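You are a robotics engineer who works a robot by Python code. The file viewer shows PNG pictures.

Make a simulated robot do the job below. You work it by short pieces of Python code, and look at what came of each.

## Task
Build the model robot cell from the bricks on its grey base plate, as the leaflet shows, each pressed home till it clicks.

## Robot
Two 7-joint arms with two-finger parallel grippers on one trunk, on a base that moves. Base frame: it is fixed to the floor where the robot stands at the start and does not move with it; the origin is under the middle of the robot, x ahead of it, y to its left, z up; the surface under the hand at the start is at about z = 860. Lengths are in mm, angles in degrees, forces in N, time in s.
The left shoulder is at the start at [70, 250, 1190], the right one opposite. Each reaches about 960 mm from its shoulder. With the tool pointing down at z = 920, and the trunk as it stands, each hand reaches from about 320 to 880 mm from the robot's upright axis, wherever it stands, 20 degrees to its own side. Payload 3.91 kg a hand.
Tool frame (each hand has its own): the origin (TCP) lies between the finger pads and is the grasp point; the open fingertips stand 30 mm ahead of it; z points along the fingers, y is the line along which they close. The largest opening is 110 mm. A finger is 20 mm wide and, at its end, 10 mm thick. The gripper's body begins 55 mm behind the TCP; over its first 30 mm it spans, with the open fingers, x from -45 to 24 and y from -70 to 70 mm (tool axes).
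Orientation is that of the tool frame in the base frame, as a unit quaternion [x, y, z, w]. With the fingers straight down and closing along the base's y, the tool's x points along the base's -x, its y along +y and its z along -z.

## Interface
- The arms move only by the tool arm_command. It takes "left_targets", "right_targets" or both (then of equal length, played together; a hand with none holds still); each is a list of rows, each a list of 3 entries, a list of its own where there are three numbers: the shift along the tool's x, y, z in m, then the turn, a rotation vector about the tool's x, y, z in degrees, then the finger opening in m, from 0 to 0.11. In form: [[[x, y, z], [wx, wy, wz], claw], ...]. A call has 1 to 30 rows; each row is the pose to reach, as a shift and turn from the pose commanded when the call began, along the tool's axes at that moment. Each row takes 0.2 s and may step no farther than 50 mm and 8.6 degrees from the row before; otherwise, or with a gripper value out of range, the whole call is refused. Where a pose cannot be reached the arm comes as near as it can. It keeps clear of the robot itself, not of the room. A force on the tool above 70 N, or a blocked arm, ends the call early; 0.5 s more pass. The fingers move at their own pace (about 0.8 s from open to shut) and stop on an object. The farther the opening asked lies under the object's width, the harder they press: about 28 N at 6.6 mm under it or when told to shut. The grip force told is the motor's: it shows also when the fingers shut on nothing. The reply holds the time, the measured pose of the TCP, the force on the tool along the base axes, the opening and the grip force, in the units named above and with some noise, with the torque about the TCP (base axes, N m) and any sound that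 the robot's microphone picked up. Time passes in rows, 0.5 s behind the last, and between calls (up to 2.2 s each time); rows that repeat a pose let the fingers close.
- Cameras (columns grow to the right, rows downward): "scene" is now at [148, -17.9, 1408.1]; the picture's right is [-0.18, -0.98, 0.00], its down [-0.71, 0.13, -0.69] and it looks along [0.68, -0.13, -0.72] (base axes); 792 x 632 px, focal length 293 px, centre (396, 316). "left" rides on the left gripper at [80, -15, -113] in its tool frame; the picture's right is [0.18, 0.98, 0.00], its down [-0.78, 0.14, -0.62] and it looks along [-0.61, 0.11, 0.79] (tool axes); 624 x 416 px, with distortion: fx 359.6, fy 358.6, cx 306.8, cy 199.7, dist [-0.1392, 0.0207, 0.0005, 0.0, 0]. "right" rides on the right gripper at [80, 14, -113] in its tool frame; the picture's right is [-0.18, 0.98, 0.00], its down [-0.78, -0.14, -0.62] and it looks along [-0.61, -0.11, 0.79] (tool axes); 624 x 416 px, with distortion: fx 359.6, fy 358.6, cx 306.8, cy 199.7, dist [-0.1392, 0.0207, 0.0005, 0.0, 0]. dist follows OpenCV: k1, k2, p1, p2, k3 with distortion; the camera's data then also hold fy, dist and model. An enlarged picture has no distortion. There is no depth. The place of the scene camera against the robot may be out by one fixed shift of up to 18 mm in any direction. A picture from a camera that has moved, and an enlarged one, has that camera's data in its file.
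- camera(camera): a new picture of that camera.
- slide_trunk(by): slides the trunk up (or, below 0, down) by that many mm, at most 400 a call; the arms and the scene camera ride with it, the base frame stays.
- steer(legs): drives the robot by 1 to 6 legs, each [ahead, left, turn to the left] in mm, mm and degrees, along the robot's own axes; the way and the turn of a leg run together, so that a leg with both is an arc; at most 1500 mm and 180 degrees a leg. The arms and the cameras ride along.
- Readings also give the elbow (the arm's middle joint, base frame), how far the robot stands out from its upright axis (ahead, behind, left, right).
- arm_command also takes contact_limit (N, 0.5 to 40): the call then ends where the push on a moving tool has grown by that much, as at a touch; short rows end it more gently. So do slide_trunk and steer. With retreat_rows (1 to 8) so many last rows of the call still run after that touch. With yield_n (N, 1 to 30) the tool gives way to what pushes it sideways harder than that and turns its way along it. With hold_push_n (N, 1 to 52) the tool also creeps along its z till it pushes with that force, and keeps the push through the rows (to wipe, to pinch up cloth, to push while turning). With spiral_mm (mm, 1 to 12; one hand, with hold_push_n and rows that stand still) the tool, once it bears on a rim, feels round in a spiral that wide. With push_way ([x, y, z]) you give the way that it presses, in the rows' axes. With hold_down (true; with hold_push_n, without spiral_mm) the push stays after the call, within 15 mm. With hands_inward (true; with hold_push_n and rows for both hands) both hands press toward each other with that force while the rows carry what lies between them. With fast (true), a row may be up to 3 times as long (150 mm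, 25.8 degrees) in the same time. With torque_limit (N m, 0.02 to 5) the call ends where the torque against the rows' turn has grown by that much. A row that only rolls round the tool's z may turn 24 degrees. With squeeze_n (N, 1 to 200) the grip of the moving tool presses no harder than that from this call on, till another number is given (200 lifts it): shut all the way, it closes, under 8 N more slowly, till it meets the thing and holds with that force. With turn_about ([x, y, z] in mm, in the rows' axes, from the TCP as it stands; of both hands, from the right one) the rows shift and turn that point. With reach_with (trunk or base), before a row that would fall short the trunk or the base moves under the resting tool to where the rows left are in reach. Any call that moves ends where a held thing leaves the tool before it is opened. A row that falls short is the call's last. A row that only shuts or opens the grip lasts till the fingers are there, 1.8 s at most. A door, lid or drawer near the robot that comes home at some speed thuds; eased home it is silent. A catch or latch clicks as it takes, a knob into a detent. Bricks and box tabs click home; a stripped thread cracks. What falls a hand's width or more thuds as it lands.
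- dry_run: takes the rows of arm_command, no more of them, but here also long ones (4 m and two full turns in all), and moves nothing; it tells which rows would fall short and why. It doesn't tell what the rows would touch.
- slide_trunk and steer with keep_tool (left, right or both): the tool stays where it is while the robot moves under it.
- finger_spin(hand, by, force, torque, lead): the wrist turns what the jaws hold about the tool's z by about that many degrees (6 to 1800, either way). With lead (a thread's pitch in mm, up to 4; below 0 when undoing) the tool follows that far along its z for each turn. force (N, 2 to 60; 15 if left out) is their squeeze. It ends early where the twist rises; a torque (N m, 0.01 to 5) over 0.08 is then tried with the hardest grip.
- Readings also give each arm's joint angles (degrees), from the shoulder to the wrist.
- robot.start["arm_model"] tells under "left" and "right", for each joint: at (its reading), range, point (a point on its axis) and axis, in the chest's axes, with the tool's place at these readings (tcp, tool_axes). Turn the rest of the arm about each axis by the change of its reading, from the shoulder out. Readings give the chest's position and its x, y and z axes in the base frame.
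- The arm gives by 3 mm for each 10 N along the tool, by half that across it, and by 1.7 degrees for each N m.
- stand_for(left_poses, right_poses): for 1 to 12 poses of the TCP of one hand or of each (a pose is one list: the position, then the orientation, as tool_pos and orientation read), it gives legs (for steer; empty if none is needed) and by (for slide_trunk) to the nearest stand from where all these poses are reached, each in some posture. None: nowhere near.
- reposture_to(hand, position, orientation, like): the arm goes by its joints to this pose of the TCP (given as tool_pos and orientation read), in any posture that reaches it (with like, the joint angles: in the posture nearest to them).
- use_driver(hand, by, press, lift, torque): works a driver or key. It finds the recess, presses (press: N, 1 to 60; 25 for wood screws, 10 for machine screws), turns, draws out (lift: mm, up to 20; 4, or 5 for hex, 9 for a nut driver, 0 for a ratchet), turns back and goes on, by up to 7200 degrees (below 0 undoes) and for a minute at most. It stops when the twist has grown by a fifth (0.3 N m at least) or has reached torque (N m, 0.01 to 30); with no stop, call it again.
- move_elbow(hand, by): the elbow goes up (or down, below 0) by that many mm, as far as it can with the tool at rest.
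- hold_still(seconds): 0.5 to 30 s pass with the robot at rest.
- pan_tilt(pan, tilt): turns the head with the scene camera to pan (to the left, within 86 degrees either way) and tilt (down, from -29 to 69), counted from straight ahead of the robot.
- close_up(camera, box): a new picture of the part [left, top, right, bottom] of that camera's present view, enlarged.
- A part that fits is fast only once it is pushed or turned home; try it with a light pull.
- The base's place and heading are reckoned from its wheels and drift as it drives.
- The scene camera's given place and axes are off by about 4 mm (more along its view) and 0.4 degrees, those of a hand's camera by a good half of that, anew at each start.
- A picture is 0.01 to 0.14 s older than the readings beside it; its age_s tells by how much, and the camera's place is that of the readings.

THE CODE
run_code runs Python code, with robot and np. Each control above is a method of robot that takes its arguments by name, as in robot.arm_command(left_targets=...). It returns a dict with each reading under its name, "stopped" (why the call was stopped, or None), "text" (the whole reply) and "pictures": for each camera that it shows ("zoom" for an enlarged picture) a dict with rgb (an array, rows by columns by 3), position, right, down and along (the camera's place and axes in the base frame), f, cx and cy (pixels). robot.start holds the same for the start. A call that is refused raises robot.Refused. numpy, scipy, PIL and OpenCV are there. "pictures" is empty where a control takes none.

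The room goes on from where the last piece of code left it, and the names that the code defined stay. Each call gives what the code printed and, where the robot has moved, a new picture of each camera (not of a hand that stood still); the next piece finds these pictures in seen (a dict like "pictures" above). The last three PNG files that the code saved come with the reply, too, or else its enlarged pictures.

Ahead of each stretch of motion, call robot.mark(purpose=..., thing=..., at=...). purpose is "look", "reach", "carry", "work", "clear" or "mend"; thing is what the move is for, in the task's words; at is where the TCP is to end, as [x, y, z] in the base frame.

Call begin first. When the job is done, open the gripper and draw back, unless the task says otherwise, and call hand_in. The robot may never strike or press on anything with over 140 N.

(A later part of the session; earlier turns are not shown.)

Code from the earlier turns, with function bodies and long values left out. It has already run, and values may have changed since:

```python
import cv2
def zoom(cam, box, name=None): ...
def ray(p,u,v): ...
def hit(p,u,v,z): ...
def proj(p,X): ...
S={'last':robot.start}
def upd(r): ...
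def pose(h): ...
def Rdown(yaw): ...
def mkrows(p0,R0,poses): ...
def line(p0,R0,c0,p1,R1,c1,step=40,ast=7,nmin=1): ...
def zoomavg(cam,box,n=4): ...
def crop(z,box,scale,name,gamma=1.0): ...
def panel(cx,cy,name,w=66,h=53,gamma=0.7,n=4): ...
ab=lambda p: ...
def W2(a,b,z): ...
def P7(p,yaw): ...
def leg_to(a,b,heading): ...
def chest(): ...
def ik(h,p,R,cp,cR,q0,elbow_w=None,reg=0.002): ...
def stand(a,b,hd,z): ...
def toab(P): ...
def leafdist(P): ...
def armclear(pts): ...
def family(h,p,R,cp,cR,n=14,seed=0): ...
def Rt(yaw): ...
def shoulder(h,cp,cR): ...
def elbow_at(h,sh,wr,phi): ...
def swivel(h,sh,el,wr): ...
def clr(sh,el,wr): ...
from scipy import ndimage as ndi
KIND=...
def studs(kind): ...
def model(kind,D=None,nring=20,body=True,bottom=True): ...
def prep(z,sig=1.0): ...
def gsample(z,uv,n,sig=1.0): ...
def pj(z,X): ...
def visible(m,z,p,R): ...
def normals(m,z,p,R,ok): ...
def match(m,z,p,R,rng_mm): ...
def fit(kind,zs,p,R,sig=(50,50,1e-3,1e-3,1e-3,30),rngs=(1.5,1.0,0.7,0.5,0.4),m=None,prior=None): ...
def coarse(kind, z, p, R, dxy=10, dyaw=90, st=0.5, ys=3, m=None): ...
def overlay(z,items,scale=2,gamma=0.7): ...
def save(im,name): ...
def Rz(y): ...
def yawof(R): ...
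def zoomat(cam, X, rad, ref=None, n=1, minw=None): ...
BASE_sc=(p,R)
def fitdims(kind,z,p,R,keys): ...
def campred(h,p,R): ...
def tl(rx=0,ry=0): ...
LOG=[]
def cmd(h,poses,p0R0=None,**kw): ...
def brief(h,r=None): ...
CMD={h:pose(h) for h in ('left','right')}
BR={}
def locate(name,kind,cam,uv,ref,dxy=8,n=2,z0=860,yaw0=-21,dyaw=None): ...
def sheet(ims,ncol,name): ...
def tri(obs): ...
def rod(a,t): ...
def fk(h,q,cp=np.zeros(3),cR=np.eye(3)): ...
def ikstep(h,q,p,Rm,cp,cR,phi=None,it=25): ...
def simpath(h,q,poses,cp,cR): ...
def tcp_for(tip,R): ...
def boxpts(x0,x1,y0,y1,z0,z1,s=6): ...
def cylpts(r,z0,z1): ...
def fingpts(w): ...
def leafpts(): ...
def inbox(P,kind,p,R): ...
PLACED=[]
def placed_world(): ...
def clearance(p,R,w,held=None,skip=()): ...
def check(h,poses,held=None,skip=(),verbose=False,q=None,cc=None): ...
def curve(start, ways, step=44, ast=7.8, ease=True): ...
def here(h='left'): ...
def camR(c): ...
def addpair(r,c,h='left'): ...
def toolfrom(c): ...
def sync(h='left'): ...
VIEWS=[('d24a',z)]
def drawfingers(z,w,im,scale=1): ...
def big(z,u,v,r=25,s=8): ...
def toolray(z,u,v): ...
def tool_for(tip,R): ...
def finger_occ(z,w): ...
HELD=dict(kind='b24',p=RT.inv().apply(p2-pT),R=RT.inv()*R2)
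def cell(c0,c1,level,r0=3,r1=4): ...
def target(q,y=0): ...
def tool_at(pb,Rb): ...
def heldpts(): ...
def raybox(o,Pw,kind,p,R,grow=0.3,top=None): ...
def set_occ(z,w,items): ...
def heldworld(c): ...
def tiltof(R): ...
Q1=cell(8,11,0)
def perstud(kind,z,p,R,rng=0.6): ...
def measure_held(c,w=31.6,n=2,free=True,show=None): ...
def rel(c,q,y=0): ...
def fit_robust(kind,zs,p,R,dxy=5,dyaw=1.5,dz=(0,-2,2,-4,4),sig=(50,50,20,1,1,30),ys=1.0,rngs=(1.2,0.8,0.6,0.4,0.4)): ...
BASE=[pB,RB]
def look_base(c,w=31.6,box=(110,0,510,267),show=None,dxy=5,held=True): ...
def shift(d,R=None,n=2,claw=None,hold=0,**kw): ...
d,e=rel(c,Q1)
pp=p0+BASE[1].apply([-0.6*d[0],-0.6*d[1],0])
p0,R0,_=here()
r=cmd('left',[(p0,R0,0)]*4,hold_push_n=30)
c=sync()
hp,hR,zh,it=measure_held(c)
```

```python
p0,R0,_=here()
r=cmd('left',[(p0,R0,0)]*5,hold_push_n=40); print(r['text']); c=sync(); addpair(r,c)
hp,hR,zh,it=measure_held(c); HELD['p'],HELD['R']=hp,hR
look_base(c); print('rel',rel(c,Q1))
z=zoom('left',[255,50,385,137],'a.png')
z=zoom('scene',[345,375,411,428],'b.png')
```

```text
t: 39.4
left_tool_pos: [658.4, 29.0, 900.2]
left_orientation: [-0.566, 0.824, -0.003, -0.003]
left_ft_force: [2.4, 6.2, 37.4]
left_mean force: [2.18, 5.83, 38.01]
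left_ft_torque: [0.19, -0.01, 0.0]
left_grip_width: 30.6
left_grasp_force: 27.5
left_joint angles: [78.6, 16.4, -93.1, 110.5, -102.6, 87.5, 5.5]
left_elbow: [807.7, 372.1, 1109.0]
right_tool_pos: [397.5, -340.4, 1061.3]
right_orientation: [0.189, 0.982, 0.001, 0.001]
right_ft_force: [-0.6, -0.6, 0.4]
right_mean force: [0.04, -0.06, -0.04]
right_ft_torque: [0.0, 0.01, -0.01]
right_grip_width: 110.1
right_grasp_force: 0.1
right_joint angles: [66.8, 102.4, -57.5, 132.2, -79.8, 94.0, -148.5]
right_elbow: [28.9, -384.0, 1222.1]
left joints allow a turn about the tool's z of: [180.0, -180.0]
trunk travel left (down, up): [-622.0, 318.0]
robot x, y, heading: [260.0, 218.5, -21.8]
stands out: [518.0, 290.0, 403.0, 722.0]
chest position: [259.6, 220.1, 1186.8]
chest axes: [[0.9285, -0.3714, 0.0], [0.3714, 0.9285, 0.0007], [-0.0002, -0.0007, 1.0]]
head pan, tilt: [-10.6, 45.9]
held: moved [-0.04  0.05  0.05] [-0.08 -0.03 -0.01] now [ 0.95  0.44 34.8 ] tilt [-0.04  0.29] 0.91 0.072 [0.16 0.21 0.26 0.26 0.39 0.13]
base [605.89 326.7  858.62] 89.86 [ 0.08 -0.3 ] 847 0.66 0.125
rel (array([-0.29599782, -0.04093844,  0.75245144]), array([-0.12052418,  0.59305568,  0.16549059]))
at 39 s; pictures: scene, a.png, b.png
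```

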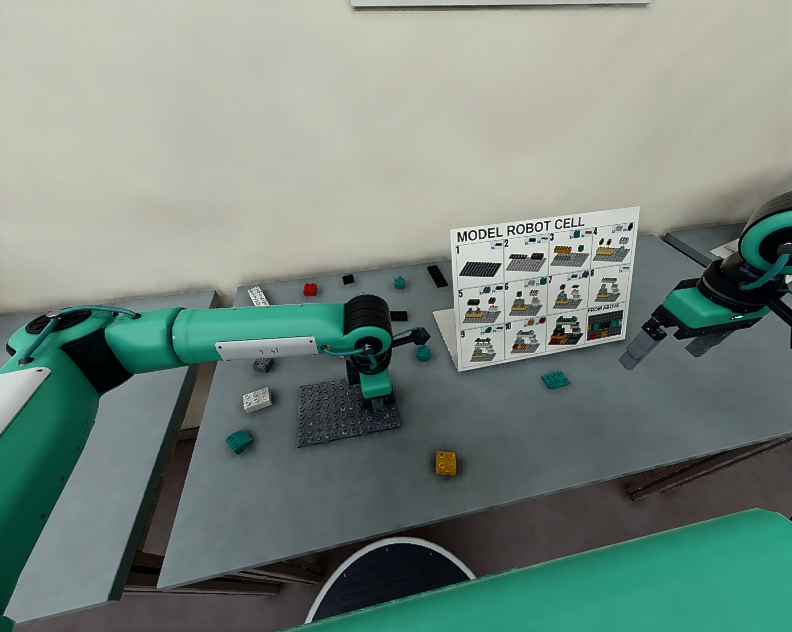

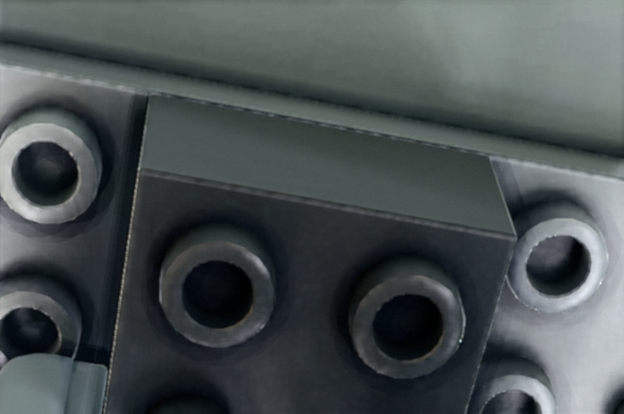

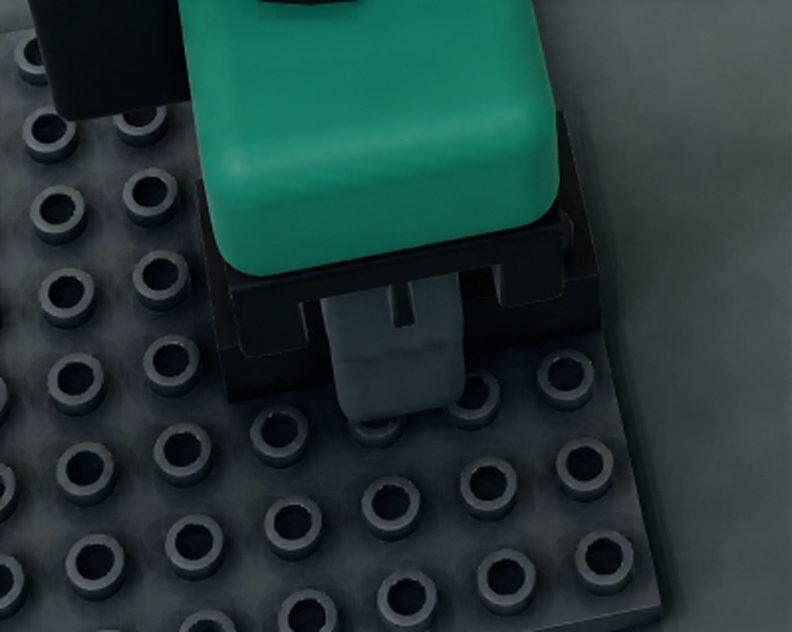

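```python
for h,cm,r_ in LOG[-4:]:
    print(r_['t'],[k for k in r_.keys() if k not in robot.start], r_['stopped'])
print(LOG[-2][2]['text'])
```

```text
20.5 ['left_mean force', 'right_mean force', "left joints allow a turn about the tool's z of"] None
37.2 ['left_mean force', 'right_mean force', "left joints allow a turn about the tool's z of", 'the left tool went since the first touch'] None
38.2 ['left_mean force', 'right_mean force', "left joints allow a turn about the tool's z of"] None
39.4 ['left_mean force', 'right_mean force', "left joints allow a turn about the tool's z of"] None
t: 38.2
left_tool_pos: [658.4, 29.0, 900.2]
left_orientation: [-0.566, 0.824, -0.004, -0.004]
left_ft_force: [1.7, 3.8, 30.2]
left_mean force: [2.51, 3.2, 21.94]
left_ft_torque: [0.11, -0.01, 0.05]
left_grip_width: 30.6
left_grasp_force: 28.3
left_joint angles: [78.6, 16.4, -93.2, 110.7, -102.6, 87.4, 5.6]
left_elbow: [806.0, 372.9, 1106.3]
right_tool_pos: [397.8, -340.5, 1061.3]
right_orientation: [0.189, 0.982, 0.001, -0.001]
right_ft_force: [-0.3, 1.2, 0.2]
right_mean force: [0.26, 0.14, -0.22]
right_ft_torque: [-0.03, 0.0, 0.01]
right_grip_width: 110.1
right_grasp_force: 0.1
right_joint angles: [66.9, 102.5, -57.5, 132.3, -79.8, 94.0, -148.5]
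right_elbow: [30.5, -381.6, 1225.6]
left joints allow a turn about the tool's z of: [180.0, -180.0]
trunk travel left (down, up): [-622.0, 318.0]
robot x, y, heading: [260.0, 218.6, -21.8]
stands out: [519.0, 290.0, 403.0, 722.0]
chest position: [259.9, 219.7, 1186.5]
chest axes: [[0.9285, -0.3714, -0.0009], [0.3714, 0.9285, 0.001], [0.0005, -0.0012, 1.0]]
head pan, tilt: [-10.6, 45.9]
at 39 s; pictures: none, as the robot has not moved
```

```python
def brief(h='left',r=None):
    r=r or S['last']; p,R=pose(h); cp,cR=chest(); pts=fk(h,r[h+'_joint angles'],cp,cR)[2]
    print(f"t={r['t']} ab={toab(p)[0].round(1)} F={r[h+'_ft_force']} Fm={r.get(h+'_mean force')} T={r[h+'_ft_torque']} w={r[h+'_grip_width']} g={r[h+'_grasp_force']} q={np.round(r[h+'_joint angles']).astype(int).tolist()} sw={swivel(h,pts[1],pts[3],pts[5]):.0f} clr={armclear(pts):.0f} stopped={r['stopped']}")
    known=set(robot.start.keys())|{'left_mean force','right_mean force'}
    extra=[l for l in r['text'].split('\n') if l.split(':')[0] not in known and 'joints allow' not in l]
    if extra: print('   >>',extra)
p0,R0,_=here()
r=cmd('left',[(p0,R0,0)]*8,hold_push_n=50); brief(); c=sync()
hp,hR,zh,it=measure_held(c)
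look_base(c); print('rel',rel(c,Q1))
z=zoom('left',[255,50,385,137],'a.png')
```

```text
t=41.2 ab=[604.3 262.9 900.2] F=[2.3, 8.8, 50.9] Fm=[2.13, 7.25, 48.65] T=[0.32, 0.07, -0.01] w=30.6 g=28.0 q=[78, 16, -93, 110, -103, 88, 5] sw=95 clr=232 stopped=None
held: moved [ 0.01 -0.02 -0.01] [ 0.05  0.03 -0.  ] now [ 0.95  0.41 34.8 ] tilt [-0.09  0.28] 0.91 0.07 [0.16 0.21 0.26 0.26 0.4  0.13]
base [605.92 326.68 858.58] 89.87 [ 0.07 -0.27] 861 0.68 0.123
rel (array([-0.26748527, -0.04534401,  0.72114161]), array([-0.11633575,  0.52162029,  0.15432854]))
at 41 s; pictures: scene, a.png
```

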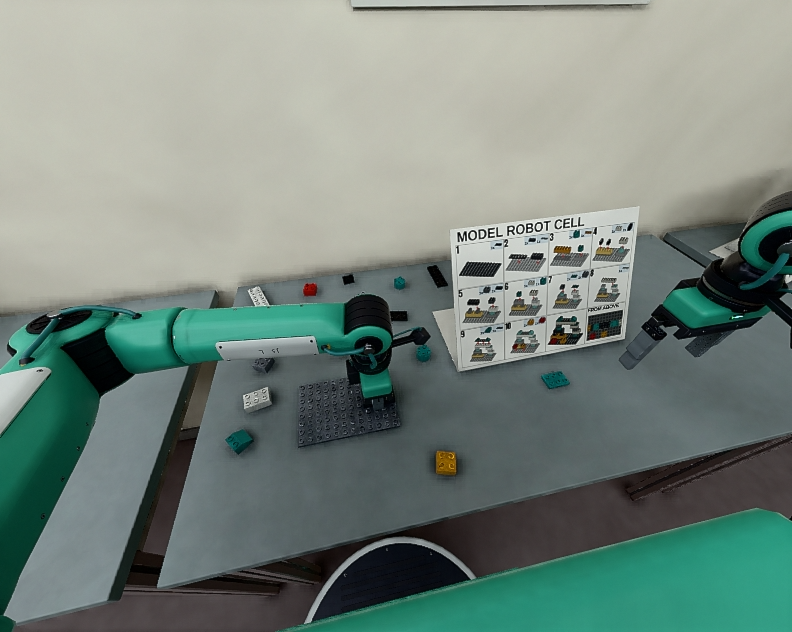

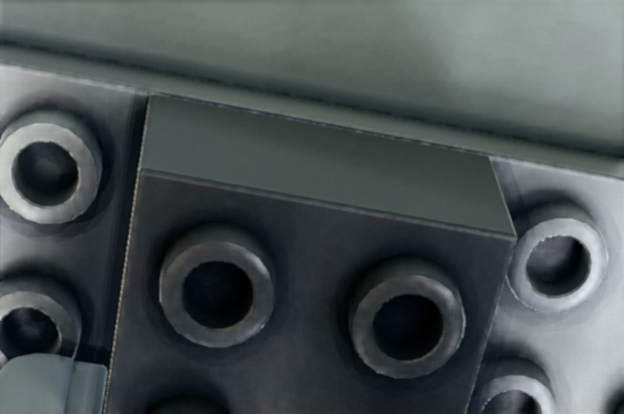

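```python
r=shift([0,0,3.0],n=2,hold=2); brief(); c=sync()
hp,hR,zh,it=measure_held(c)
look_base(c); print('rel',rel(c,Q1))
z=zoom('left',[255,50,385,137],'a.png')
z=zoom('scene',[345,375,411,428],'b.png')
```

```text
t=42.1 ab=[604.3 262.9 900.2] F=[1.5, 7.2, 42.6] Fm=[1.67, 7.15, 42.9] T=[0.24, 0.02, -0.05] w=30.6 g=28.1 q=[79, 16, -93, 110, -103, 88, 5] sw=95 clr=232 stopped=None
held: moved [ 0.   -0.03 -0.01] [ 0.05  0.03 -0.  ] now [ 0.95  0.41 34.79] tilt [-0.08  0.27] 0.9 0.068 [0.16 0.21 0.26 0.26 0.4  0.13]
base [605.88 326.72 858.57] 89.88 [ 0.09 -0.25] 846 0.68 0.122
rel (array([-0.27746394, -0.0439743 ,  0.73002756]), array([-0.12026278,  0.49146534,  0.14423685]))
at 42 s; pictures: scene, a.png, b.png
```

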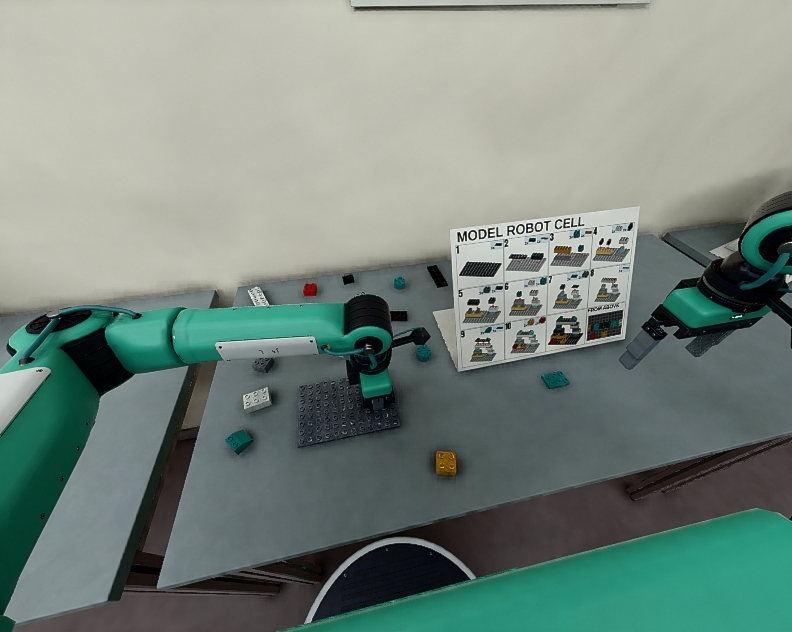

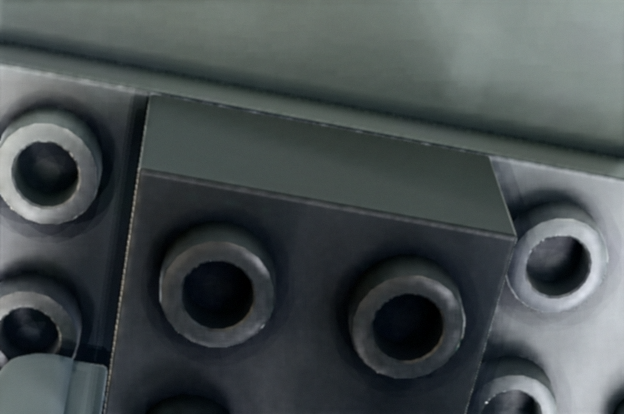

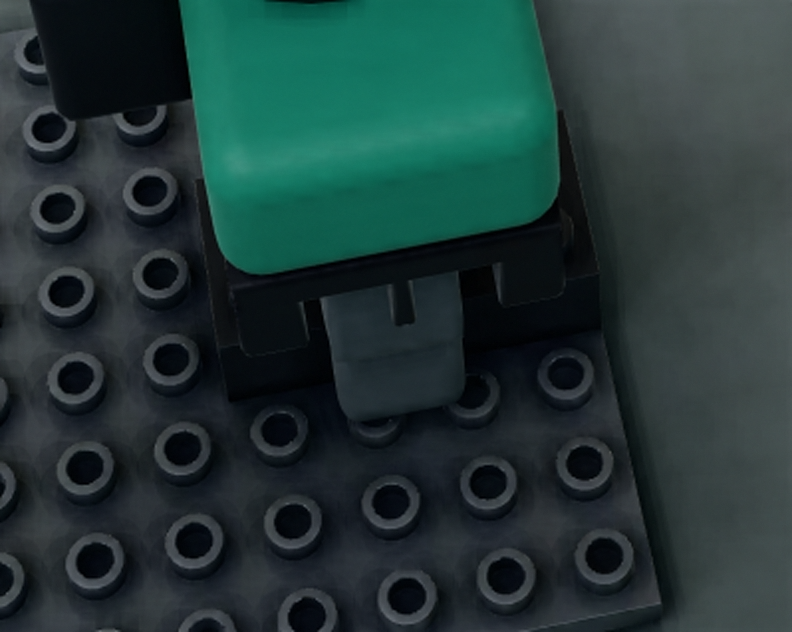

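```python
r=shift([0,0,42.6/2.9+2.5],n=3,hold=2); brief(); c=sync()
hp,hR,zh,it=measure_held(c)
look_base(c); print('rel',rel(c,Q1))
z=zoom('left',[255,50,385,137],'a.png')
z=zoom('scene',[345,375,411,428],'b.png')
```

```text
t=43.8 ab=[602.9 263.6 900.1] F=[-0.1, -0.8, 4.0] Fm=[0.31, -0.25, 1.16] T=[0.06, -0.1, 0.03] w=30.6 g=28.7 q=[79, 16, -93, 111, -103, 88, 6] sw=95 clr=233 stopped=None
held: moved [-0.   -0.03  0.  ] [0.07 0.03 0.04] now [ 0.95  0.41 34.81] tilt [-0.08  0.06] 0.91 0.072 [0.16 0.21 0.25 0.26 0.4  0.14]
base [602.87 326.37 859.13] 89.82 [ 0.05 -0.38] 867 0.7 0.129
rel (array([-0.2417114 , -0.04803464,  0.69602102]), array([-0.05211749,  0.41094503,  0.15066091]))
at 44 s; pictures: scene, a.png, b.png
```

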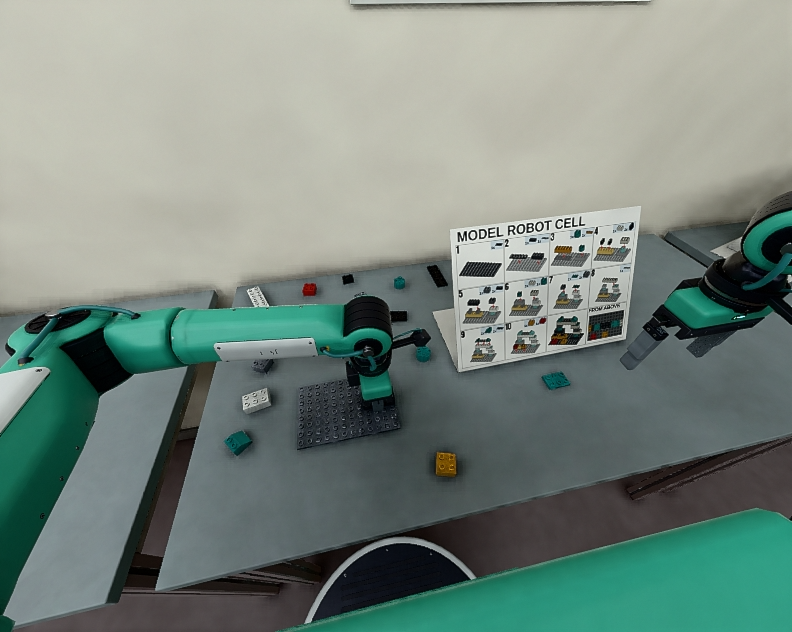

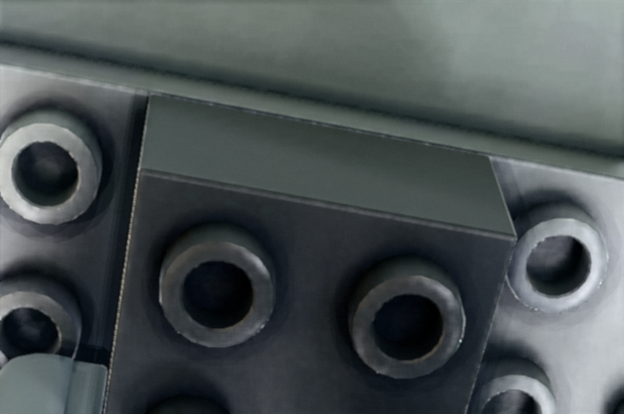

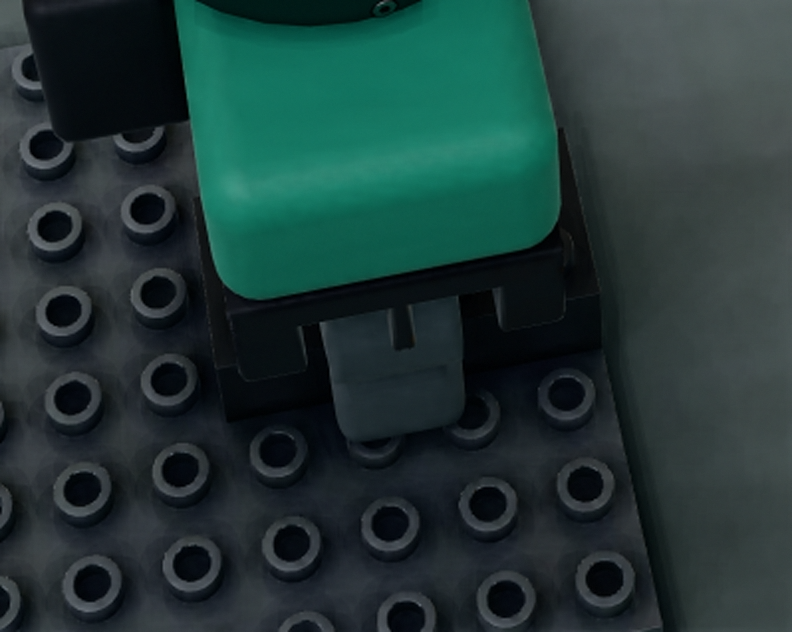

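```python
r=shift([0,0,4],n=2,hold=2); brief(); c=sync()
hp,hR,zh,it=measure_held(c)
look_base(c); print('rel',rel(c,Q1))
z=zoom('left',[255,50,385,137],'a.png')
z=zoom('scene',[285,355,417,460],'b.png')
```

```text
t=45.1 ab=[603.1 261.6 902.9] F=[0.2, -0.2, -0.7] Fm=[-0.25, 0.04, -1.14] T=[-0.04, 0.04, 0.0] w=30.6 g=28.0 q=[79, 16, -93, 111, -102, 88, 6] sw=95 clr=232 stopped=None
held: moved [ 0.05 -0.03 -0.06] [0.05 0.07 0.01] now [ 1.    0.4  34.75] tilt [0.24 0.4 ] 0.89 0.075 [0.16 0.21 0.25 0.26 0.4  0.13]
base [603.58 325.09 861.18] 89.98 [ 0.45 -0.19] 873 0.67 0.138
rel (array([-0.35656295, -0.02922422,  0.80473894]), array([-0.15853798,  0.52841946,  0.15841573]))
at 45 s; pictures: scene, a.png, b.png
```

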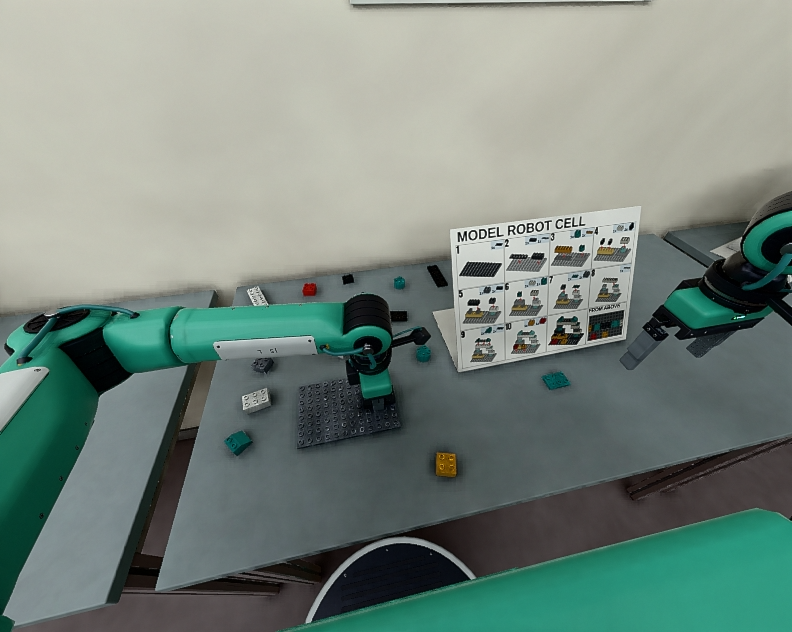

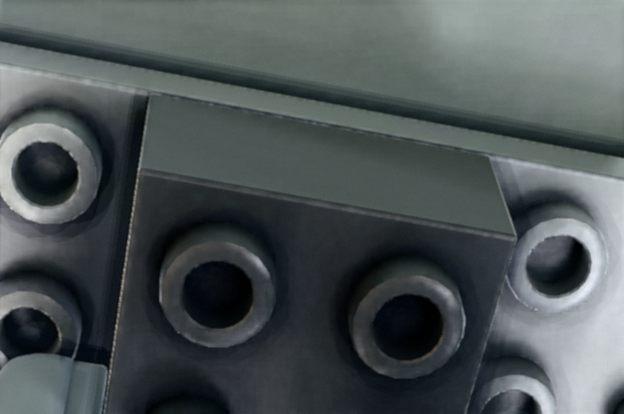

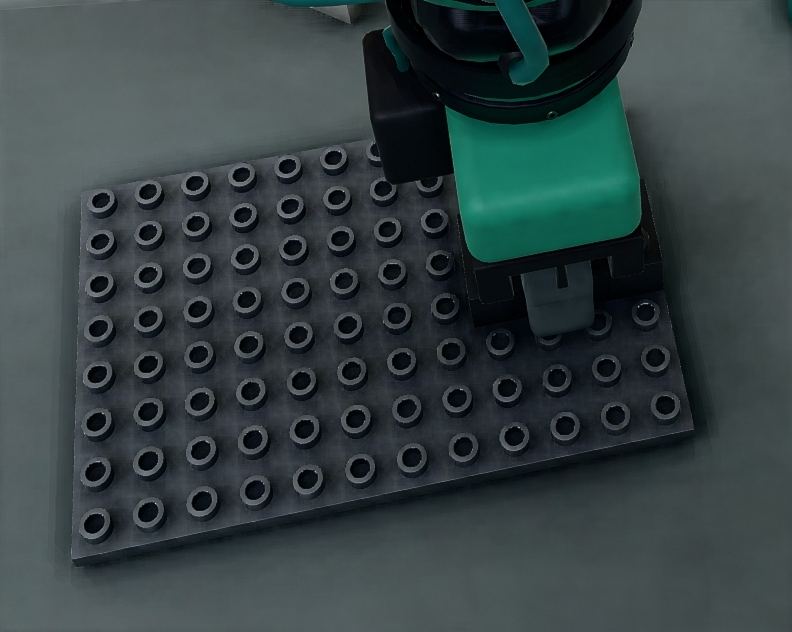

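```python
robot.mark(purpose='clear',thing='dark grey 2x4 brick',at=(CMD['left'][0]+[0,0,-3]).tolist())
p0,R0,_=here()
r=cmd('left',[(p0-[0,0,3.2],R0,0),(p0-[0,0,3.2],R0,50)]); brief(); c=sync()
PLACED.append(('b24',Q1,0)); HELD_last=HELD
zb=zoomavg('left',[110,0,510,267],2); set_occ(zb,50,placed_world())
pB,RB,inf=fit_robust('base',[zb],W2(603.5,325.5,859),BASE[1],dyaw=0); BASE[:]=[pB,RB]; print('base',toab(pB),yawof(RB)+21,tiltof(RB),inf['inl'])
def check_placed(i,cam='left',w=None,show=None):
    k,q,y=PLACED[i]; p,R=target(q,y); z=zoomat(cam,p+[0,0,12],max(KIND[k][0]*8+8,26),n=2)
    others=[it for j,it in enumerate(placed_world()) if j!=i and PLACED[j][1][2]>q[2]-0.1]; set_occ(z,w if cam=='left' else None,others)
    p2,R2,inf=fit(k,[z],p,R,sig=(1e-2,1e-2,10,1e-3,1e-3,1e-3),rngs=(0.8,0.5,0.4))
    p3,R3,inf3=fit(k,[z],p,R,sig=(10,10,10,1e-3,1e-3,2),rngs=(0.8,0.5,0.4))
    print(k,'height over home (centred):',round(p2[2]-p[2],2),inf['inl'],' free:',BASE[1].inv().apply(p3-p).round(2),round(yawof(R3*R.inv()),2),inf3['inl'])
    if show: save(overlay(z,[(k,p,R)],1),show)
check_placed(0,w=50,show='a.png')
for a0,b0,hd,zc in [(178,130,-25,1350),(178,110,-30,1350)]:
    cp,cR=stand(a0,b0,hd,zc); print('stand',a0,b0,hd,zc,toab(shoulder('left',cp,cR)).round(),'plate in robot frame',(cR.T@(W2(600,320,860)-cp)).round())
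    for n,a,b,yaw,ry,zt in [('k26',968,20,3,0,862),('k12b',867,-29,178,0,866),('k12a',1000,283,8,-15,866),('rndA',693,143,-50,0,866),('w23a',750,333,53,0,866),('gA',738,500,63,0,866),('col2.5',604,374,90,0,870),('col9.5',604,262,90,0,950),('col2.5hi',604,374,90,0,970)]:
        R=Rt(yaw)*tl(0,ry); p=tcp_for(W2(a,b,zt),R); o=[]; qs=[]
        for phi in (70,95,115):
            q,e=ikstep('left',[50,50,-85,75,-85,55,np.clip(40-177+yaw,-160,160)],p,R.as_matrix(),cp,cR,phi=phi,it=40)
            o.append(int(armclear(fk('left',q,cp,cR)[2])) if e<2 else None)
            if phi in(95,): qs.append(q.round().astype(int).tolist())
        print('   ',n,yaw,ry,o,*qs,{k:int(v) for k,v in clearance(p,R,45,skip=(n,)).items()})
```

```text
t=45.8 ab=[602.8 262.1 901.2] F=[-0.2, -0.1, 2.2] Fm=None T=[0.02, -0.03, -0.05] w=50.0 g=0.1 q=[79, 16, -93, 111, -102, 88, 6] sw=95 clr=233 stopped=None
base [[603.65610843 326.16314999 858.86171947]] 89.9794219747882 [ 0.2472938  -0.35979313] 0.69
b24 height over home (centred): 0.6 0.83  free: [0.15 0.11 0.34] 0.13 0.83
stand 178 130 -25 1350 [[ 346.  327. 1350.]] plate in robot frame [ 298.  351. -490.]
    k26 3 0 [93, 87, 78] [67, 16, -85, 37, -102, 72, -131] {'leaf': 67, 'wall': 34, 'table': 2, 'loose': 37, 'model': 307}
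    k12b 178 0 [48, 32, 26] [66, 20, -89, 61, -106, 73, 66] {'leaf': 21, 'wall': 81, 'table': 6, 'loose': 46, 'model': 276}
    k12a 8 -15 [257, 258, 256] [53, 50, -70, 69, -122, 64, -125] {'leaf': 180, 'wall': 34, 'table': 3, 'loose': 55, 'model': 212}
    rndA -50 0 [84, 84, 84] [52, 50, -85, 110, -122, 76, -141] {'leaf': 3, 'wall': 305, 'table': 6, 'loose': 87, 'model': 73}
    w23a 53 0 [253, 253, 253] [14, 66, -40, 109, -121, 76, -68] {'leaf': 141, 'wall': 247, 'table': 6, 'loose': 99, 'model': 50}
    gA 63 0 [420, 420, 420] [-30, 63, 11, 105, -119, 76, -84] {'leaf': 303, 'wall': 256, 'table': 6, 'loose': 42, 'model': 91}
    col2.5 90 0 [324, 324, 324] [-33, 61, -4, 129, -134, 79, -29] {'leaf': 191, 'wall': 395, 'table': 10, 'loose': 83, 'model': 0}
    col9.5 90 0 [253, 253, 253] [26, 69, -57, 137, -124, 85, -2] {'leaf': 122, 'wall': 394, 'table': 90, 'loose': 99, 'model': 61}
    col2.5hi 90 0 [347, 347, 347] [-41, 67, 15, 139, -122, 86, -26] {'leaf': 212, 'wall': 395, 'table': 110, 'loose': 99, 'model': 99}
stand 178 110 -30 1350 [[ 363.  292. 1350.]] plate in robot frame [ 256.  393. -490.]
    k26 3 0 [110, 101, 91] [64, 29, -82, 50, -104, 72, -126] {'leaf': 67, 'wall': 34, 'table': 2, 'loose': 37, 'model': 307}
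    k12b 178 0 [56, 39, 33] [63, 31, -85, 70, -109, 74, 69] {'leaf': 21, 'wall': 81, 'table': 6, 'loose': 46, 'model': 276}
    k12a 8 -15 [257, 257, 256] [42, 58, -59, 73, -122, 64, -126] {'leaf': 180, 'wall': 34, 'table': 3, 'loose': 55, 'model': 212}
    rndA -50 0 [84, 84, 84] [41, 58, -74, 115, -124, 77, -142] {'leaf': 3, 'wall': 305, 'table': 6, 'loose': 87, 'model': 73}
    w23a 53 0 [253, 253, 253] [-13, 66, -12, 111, -122, 77, -72] {'leaf': 141, 'wall': 247, 'table': 6, 'loose': 99, 'model': 50}
    gA 63 0 [420, 420, 420] [-44, 56, 27, 105, -119, 76, -89] {'leaf': 303, 'wall': 256, 'table': 6, 'loose': 42, 'model': 91}
    col2.5 90 0 [324, 324, 324] [-49, 52, 15, 130, -135, 79, -37] {'leaf': 191, 'wall': 395, 'table': 10, 'loose': 83, 'model': 0}
    col9.5 90 0 [253, 253, 253] [-14, 71, -18, 140, -127, 85, -8] {'leaf': 122, 'wall': 394, 'table': 90, 'loose': 99, 'model': 61}
    col2.5hi 90 0 [347, 347, 347] [-58, 56, 34, 140, -122, 86, -34] {'leaf': 212, 'wall': 395, 'table': 110, 'loose': 99, 'model': 99}
at 46 s; pictures: scene, left, a.png
```

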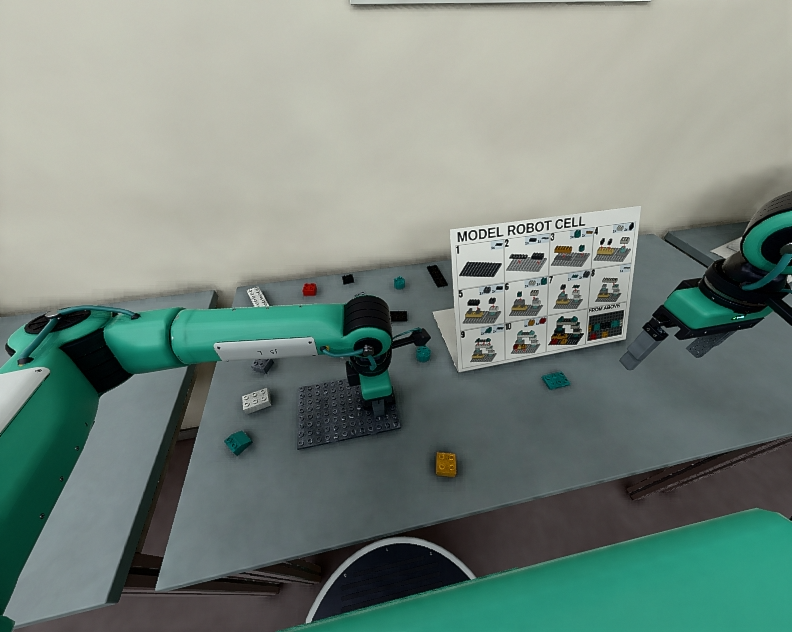

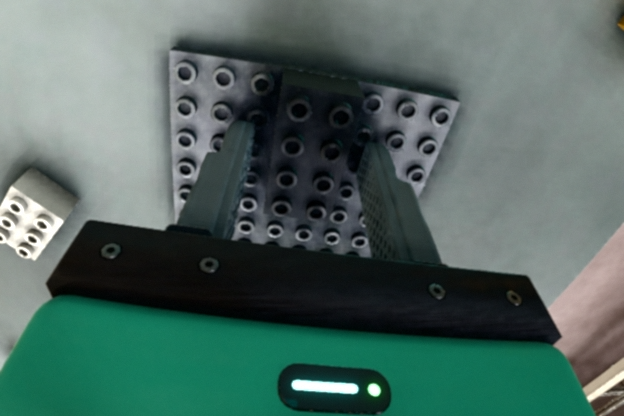

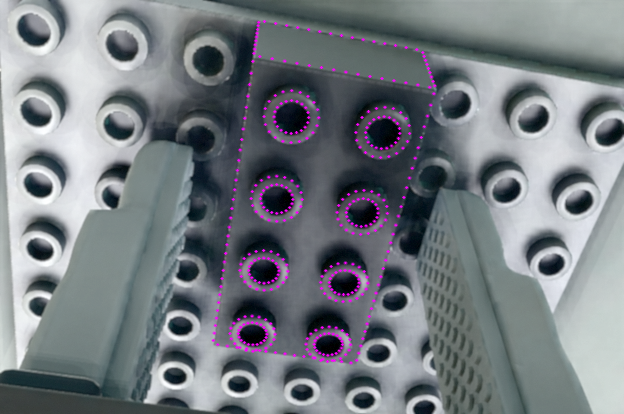

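```python
zs1=zoomavg('scene',[350,385,410,433],8)
im=zs1['rgb'].astype(float); im=np.clip((im-5)/(75-5),0,1)**0.7*255; save(im.astype(np.uint8),'a.png')
zs=zoomat('scene',BASE[0],90,n=4); 
pT,RT=toolfrom(S['cam'])
def occ_sc(Pw): 
    Q=BASE[1].inv().apply(Pw-ps); return (Q[:,0]<-15)&(Q[:,1]<34)
ps=BASE_sc[0]-[0,0,2]
zs['occ']=occ_sc
ps,Rs,inf=fit_robust('base',[zs],ps,BASE_sc[1],sig=(50,50,20,1,1,30),dxy=6,dyaw=1); print(toab(ps),yawof(Rs)+21,tiltof(Rs),inf)
im=im.astype(np.uint8).copy()
for gap,col in ((0,(255,0,255)),):
    for x in np.arange(-95,-32,3):
        for zz in (0,19.2):
            u,v=pj(zs1,ps+Rs.apply([x,15.8,6.4+gap+zz]))[0]; cv2.circle(im,(int(u*16),int(v*16)),16,col,-1,cv2.LINE_AA,4)
    for y in np.arange(-15,60,3):
        for zz in ((0,19.2) if y<16 else (0,)):
            u,v=pj(zs1,ps+Rs.apply([-95.8,y,6.4+gap+zz]))[0]; cv2.circle(im,(int(u*16),int(v*16)),16,col,-1,cv2.LINE_AA,4)
save(im,'b.png')
print('px per mm of height',pj(zs1,ps+Rs.apply([-64,15.8,7.4]))-pj(zs1,ps+Rs.apply([-64,15.8,6.4])))
```

```text
[[599.8582566  318.49686887 852.85458595]] 90.30674921152432 [-0.01616282  0.43852838] {'n': 2934, 'inl': 0.95, 'med': 0.057, 'sd': array([0.1 , 0.02, 0.17, 0.06, 0.05, 0.02])}
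px per mm of height [[-0.32000455 -3.10291253]]
at 46 s; pictures: a.png, b.png
```

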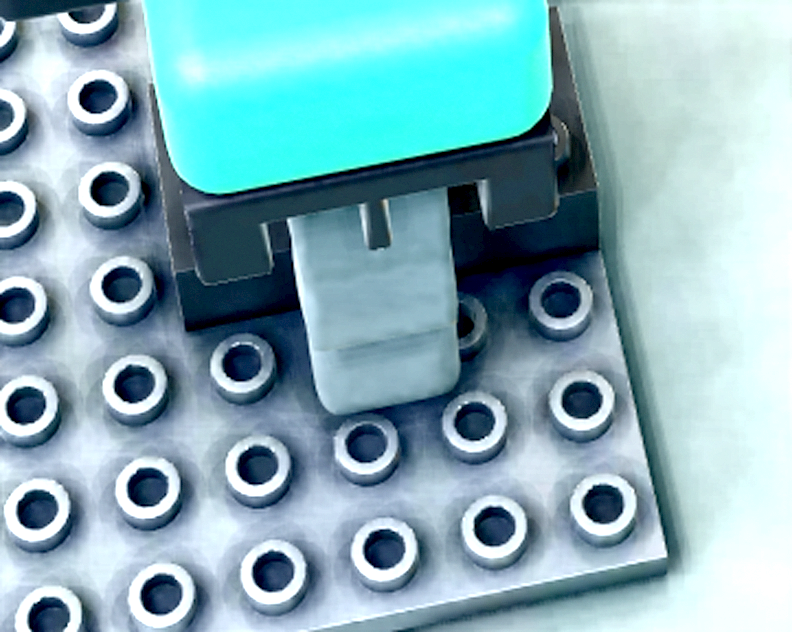

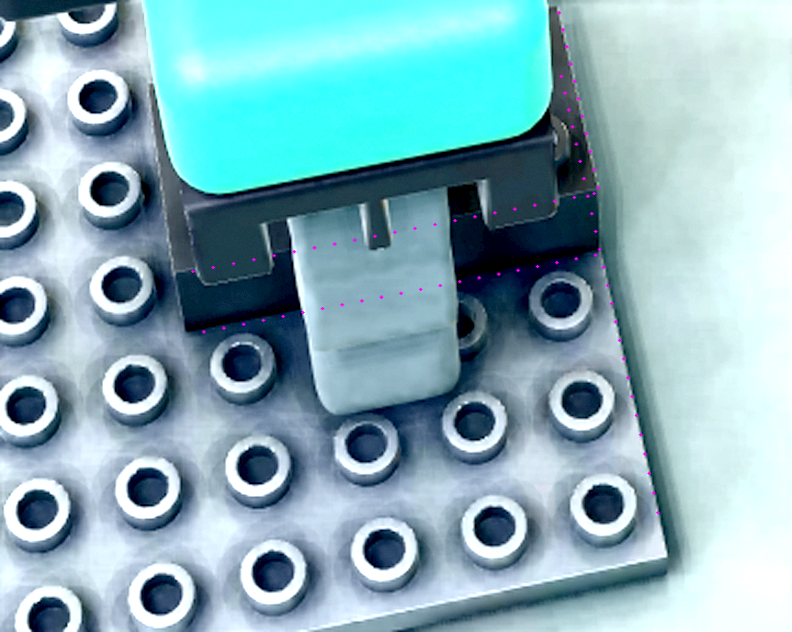

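```python
def edge_off(z,p,R,a_,b_,axis=(0,0,1),rng=2.5):
    ts=np.linspace(0,1,40)[:,None]; P=np.array(a_)+(np.array(b_)-np.array(a_))*ts; ss=np.arange(-rng,rng+.01,0.1); g=z['rgb'].astype(float).mean(2); prof=[]
    for s in ss:
        uv=pj(z,p+R.apply(P+s*np.array(axis))); prof.append(ndi.map_coordinates(g,[uv[:,1],uv[:,0]],order=1).mean())
    d=np.gradient(prof); i=np.abs(d).argmax(); return round(ss[i],2),np.round(prof[::3],0).tolist()
ps2,Rs2,inf=fit('base',[zs],ps,Rs,sig=(50,50,20,1,1,30),rngs=(0.4,0.3))
for n,a_,b_ in [('plate front top',(-92,63.8,6.4),(-55,63.8,6.4)),('plate front bottom',(-92,63.8,0),(-55,63.8,0)),('brick foot L',(-34,15.8,6.4),(-47,15.8,6.4)),('brick foot R',(-78,15.8,6.4),(-93,15.8,6.4)),('brick top R',(-90.5,15.8,25.6),(-94.5,15.8,25.6)),('brick top L',(-32.8,15.8,25.6),(-34.5,15.8,25.6))]:
    print(n,*edge_off(zs1,ps2,Rs2,a_,b_))
```

```text
plate front top 0.4 [29.0, 30.0, 31.0, 32.0, 33.0, 34.0, 34.0, 34.0, 38.0, 48.0, 62.0, 73.0, 75.0, 71.0, 66.0, 64.0, 63.0]
plate front bottom -1.1 [31.0, 31.0, 30.0, 28.0, 27.0, 24.0, 22.0, 20.0, 18.0, 17.0, 16.0, 16.0, 18.0, 19.0, 20.0, 21.0, 23.0]
brick foot L 1.0 [12.0, 12.0, 12.0, 12.0, 12.0, 12.0, 11.0, 11.0, 11.0, 11.0, 10.0, 8.0, 6.0, 4.0, 3.0, 3.0, 3.0]
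brick foot R 1.2 [7.0, 7.0, 7.0, 7.0, 7.0, 7.0, 7.0, 6.0, 6.0, 5.0, 5.0, 5.0, 4.0, 3.0, 2.0, 2.0, 2.0]
brick top R 0.9 [9.0, 10.0, 10.0, 10.0, 10.0, 10.0, 10.0, 10.0, 10.0, 10.0, 10.0, 13.0, 16.0, 17.0, 15.0, 12.0, 11.0]
brick top L 0.4 [10.0, 10.0, 10.0, 10.0, 10.0, 11.0, 11.0, 11.0, 11.0, 13.0, 19.0, 24.0, 24.0, 21.0, 19.0, 19.0, 19.0]
at 46 s; pictures: none, as the robot has not moved
```

```python
r=upd(robot.hold_still(seconds=0.6)); brief(); c=sync()
pT,RT=CMD['left']
zb=zoomavg('left',[110,0,510,267],2); set_occ(zb,50,placed_world())
pB,RB,inf=fit_robust('base',[zb],*BASE,dyaw=0); BASE[:]=[pB,RB]
print('stud tops in tool frame',RT.inv().apply(pB+RB.apply([-64,24,6.4+4.35])-pT),RT.inv().apply(pB+RB.apply([-64,-24,6.4+4.35])-pT))
ims=[]
for s in (-1,1):
    zf=zoomat('left',pT+RT.apply([0,s*28,25]),14,ref=c,n=3); ims.append(overlay(zf,[],1,gamma=0.6)); VIEWS.append(('f50',zf))
save(np.hstack(ims),'a.png')
```

```text
t=46.4 ab=[602.8 262.1 901.2] F=[-0.3, -0.6, 1.5] Fm=[-0.14, 0.31, 1.57] T=[-0.01, -0.05, 0.02] w=50.0 g=0.1 q=[79, 16, -93, 111, -102, 88, 6] sw=95 clr=233 stopped=None
stud tops in tool frame [ 0.74279693 24.14912291 31.39772967] [  0.89900218 -23.85038453  31.24644941]
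at 46 s; pictures: scene, a.png
```

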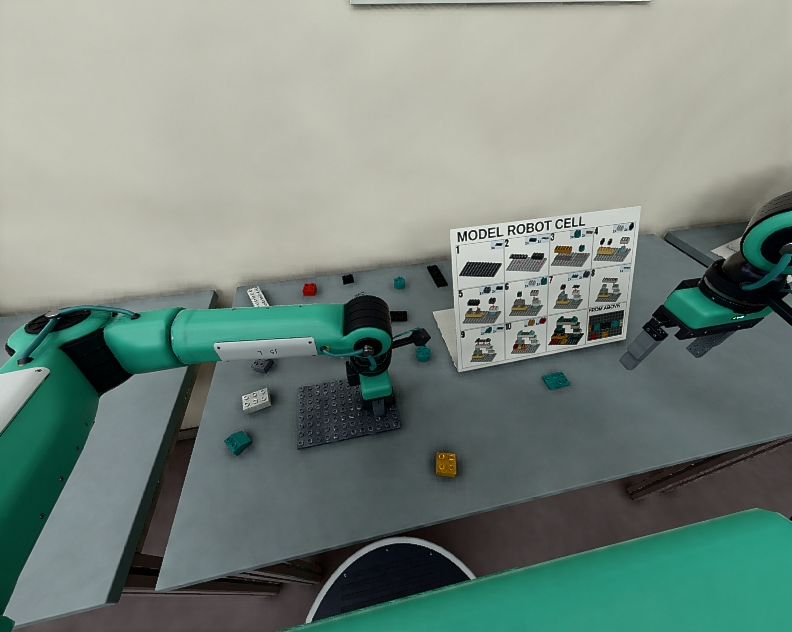

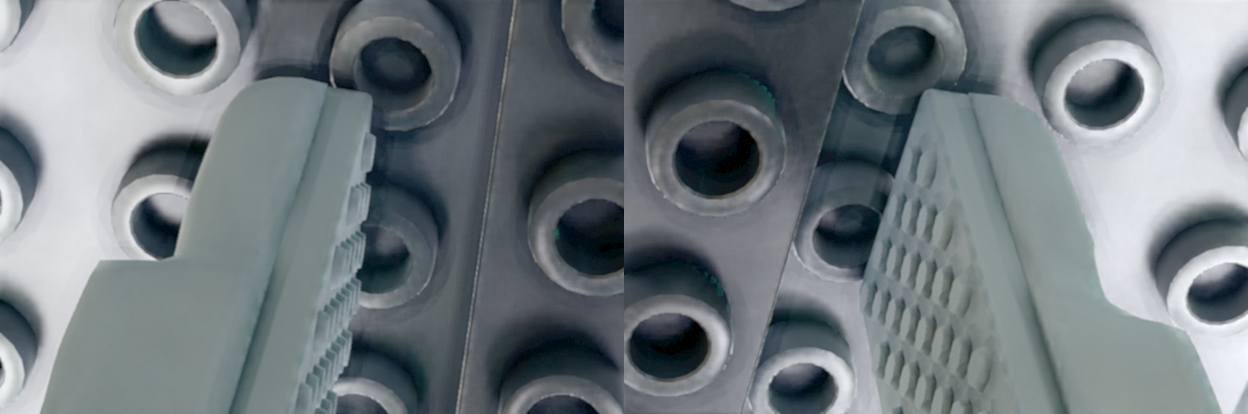

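```python
FC=np.array([-1.1,0.45,31.3])
p0,R0,_=here(); pu=p0+[0,0,5]
robot.mark(purpose='mend',thing='dark grey 2x4 brick',at=pu.tolist())
r=cmd('left',[(pu,R0,42),(pu,R0,0)]); brief(); sync(); p0,R0,_=here()
r=cmd('left',[(p0,R0,0)]*4,hold_push_n=35); brief(); c=sync()
zb=zoomavg('left',[110,0,510,267],2); set_occ(zb,31.6,placed_world())
pB,RB,inf=fit_robust('base',[zb],*BASE,dyaw=0); BASE[:]=[pB,RB]; print('base',toab(pB),yawof(RB)+21,tiltof(RB),inf['inl'])
check_placed(0,w=31.6,show='a.png')
```

```text
t=47.4 ab=[604.4 263.4 906. ] F=[-0.4, -0.5, 0.1] Fm=None T=[-0.02, 0.02, -0.01] w=30.5 g=27.8 q=[79, 17, -93, 111, -102, 88, 6] sw=95 clr=234 stopped=None
t=48.6 ab=[602.6 263.9 902.1] F=[-1.3, 5.2, 32.9] Fm=[-0.02, 2.9, 21.43] T=[0.11, 0.0, 0.0] w=30.4 g=28.0 q=[78, 16, -93, 111, -102, 88, 6] sw=95 clr=234 stopped=None
   >> ['heard: click']
base [[603.26155945 327.07679158 859.21982838]] 89.95191049559047 [ 0.12921041 -0.38426862] 0.68
b24 height over home (centred): 0.03 0.89  free: [ 0.02  0.04 -0.01] 0.11 0.89
at 49 s; pictures: scene, left, a.png
```

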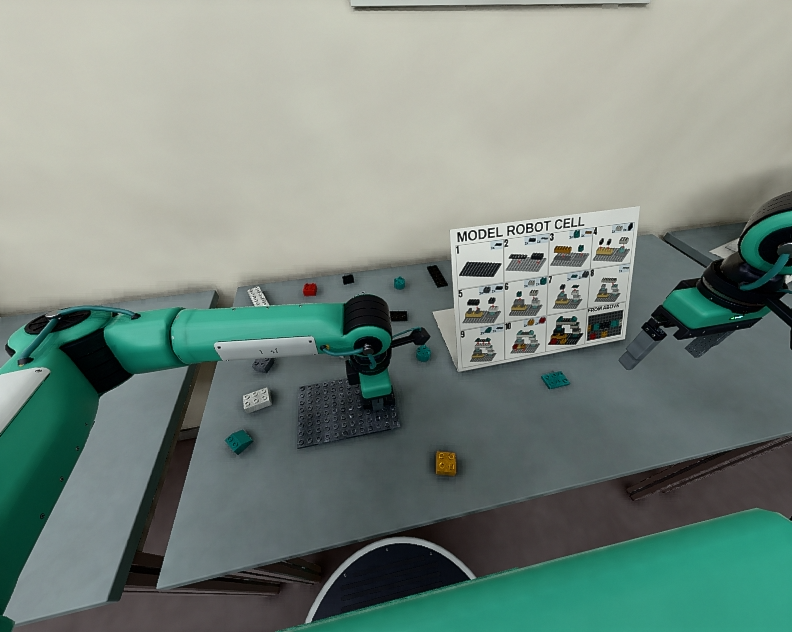

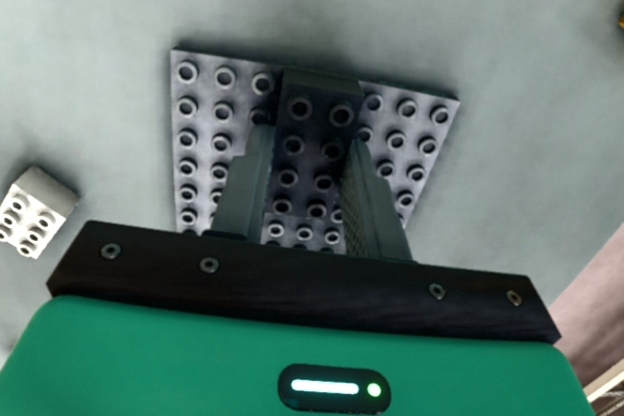

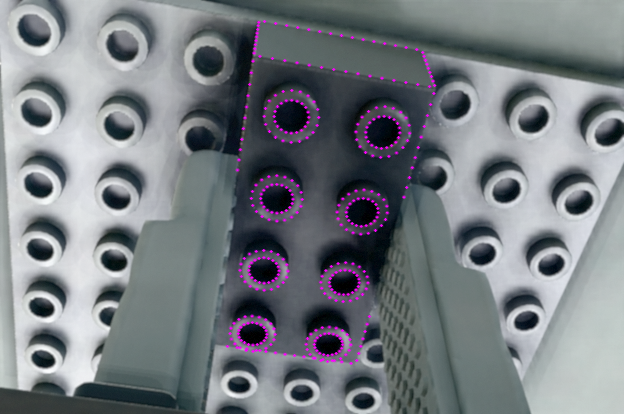

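```python
KZ=2.45
def unload_rows(F=None,left=1.5):
    F=np.array(F if F is not None else S['last']['left_ft_force']); p0,R0,c0=here()
    up=max(0,(F[2]-left)/KZ); return p0+[0,0,up],R0
robot.mark(purpose='clear',thing='dark grey 2x4 brick',at=(CMD['left'][0]+[0,0,165]).tolist())
pu,R0=unload_rows(); p0=CMD['left'][0]
r=cmd('left',[((p0+pu)/2,R0,0),(pu,R0,0),(pu,R0,50)]); brief()
r=upd(robot.slide_trunk(by=165)); brief(); c=sync()
zb=zoomavg('left',[170,0,450,187],2); set_occ(zb,50,placed_world())
pB,RB,inf=fit_robust('base',[zb],*BASE,dyaw=0); print('base',toab(pB),yawof(RB)+21,tiltof(RB),inf['inl'],inf['n'])
lg=leg_to(182,110,-21-30); print(lg)
robot.mark(purpose='reach',thing='black 2x6 plate',at=(BR['k26']['p']+[0,0,32]).tolist())
r=upd(robot.steer(legs=[lg],keep_tool='left')); brief(); print(ab(np.array(r['robot x, y, heading'])),r['robot x, y, heading'][2]+21,r['chest position'])
c=sync(); save(np.zeros((8,8,3),np.uint8),'a.png')
```

```text
t=49.5 ab=[604.4 263.  901. ] F=[0.5, -1.2, 1.8] Fm=None T=[-0.03, -0.03, 0.01] w=50.5 g=0.0 q=[79, 16, -93, 111, -103, 88, 6] sw=95 clr=233 stopped=None
t=52.1 ab=[ 604.   262.9 1063.4] F=[0.3, -0.1, -0.2] Fm=None T=[0.02, -0.04, 0.02] w=50.4 g=0.1 q=[78, 16, -93, 111, -103, 88, 6] sw=95 clr=291 stopped=None
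base [[596.93069654 328.6773409  859.62142098]] 89.91123000962538 [ 0.00994585 -0.43382697] 0.48 2367
[67.37055357990157, -177.69326770917328, -29.2]
t=55.9 ab=[ 604.   265.4 1065.5] F=[-0.2, 0.3, 0.1] Fm=None T=[0.02, -0.02, 0.01] w=50.4 g=0.1 q=[75, 68, -94, 142, -108, 83, 8] sw=88 clr=293 stopped=None
   >> ['cut short: leg 1']
[189. 155.] -22.799999999999997 [233.0, 80.8, 1351.1]
at 56 s; pictures: scene, right, left, a.png
```

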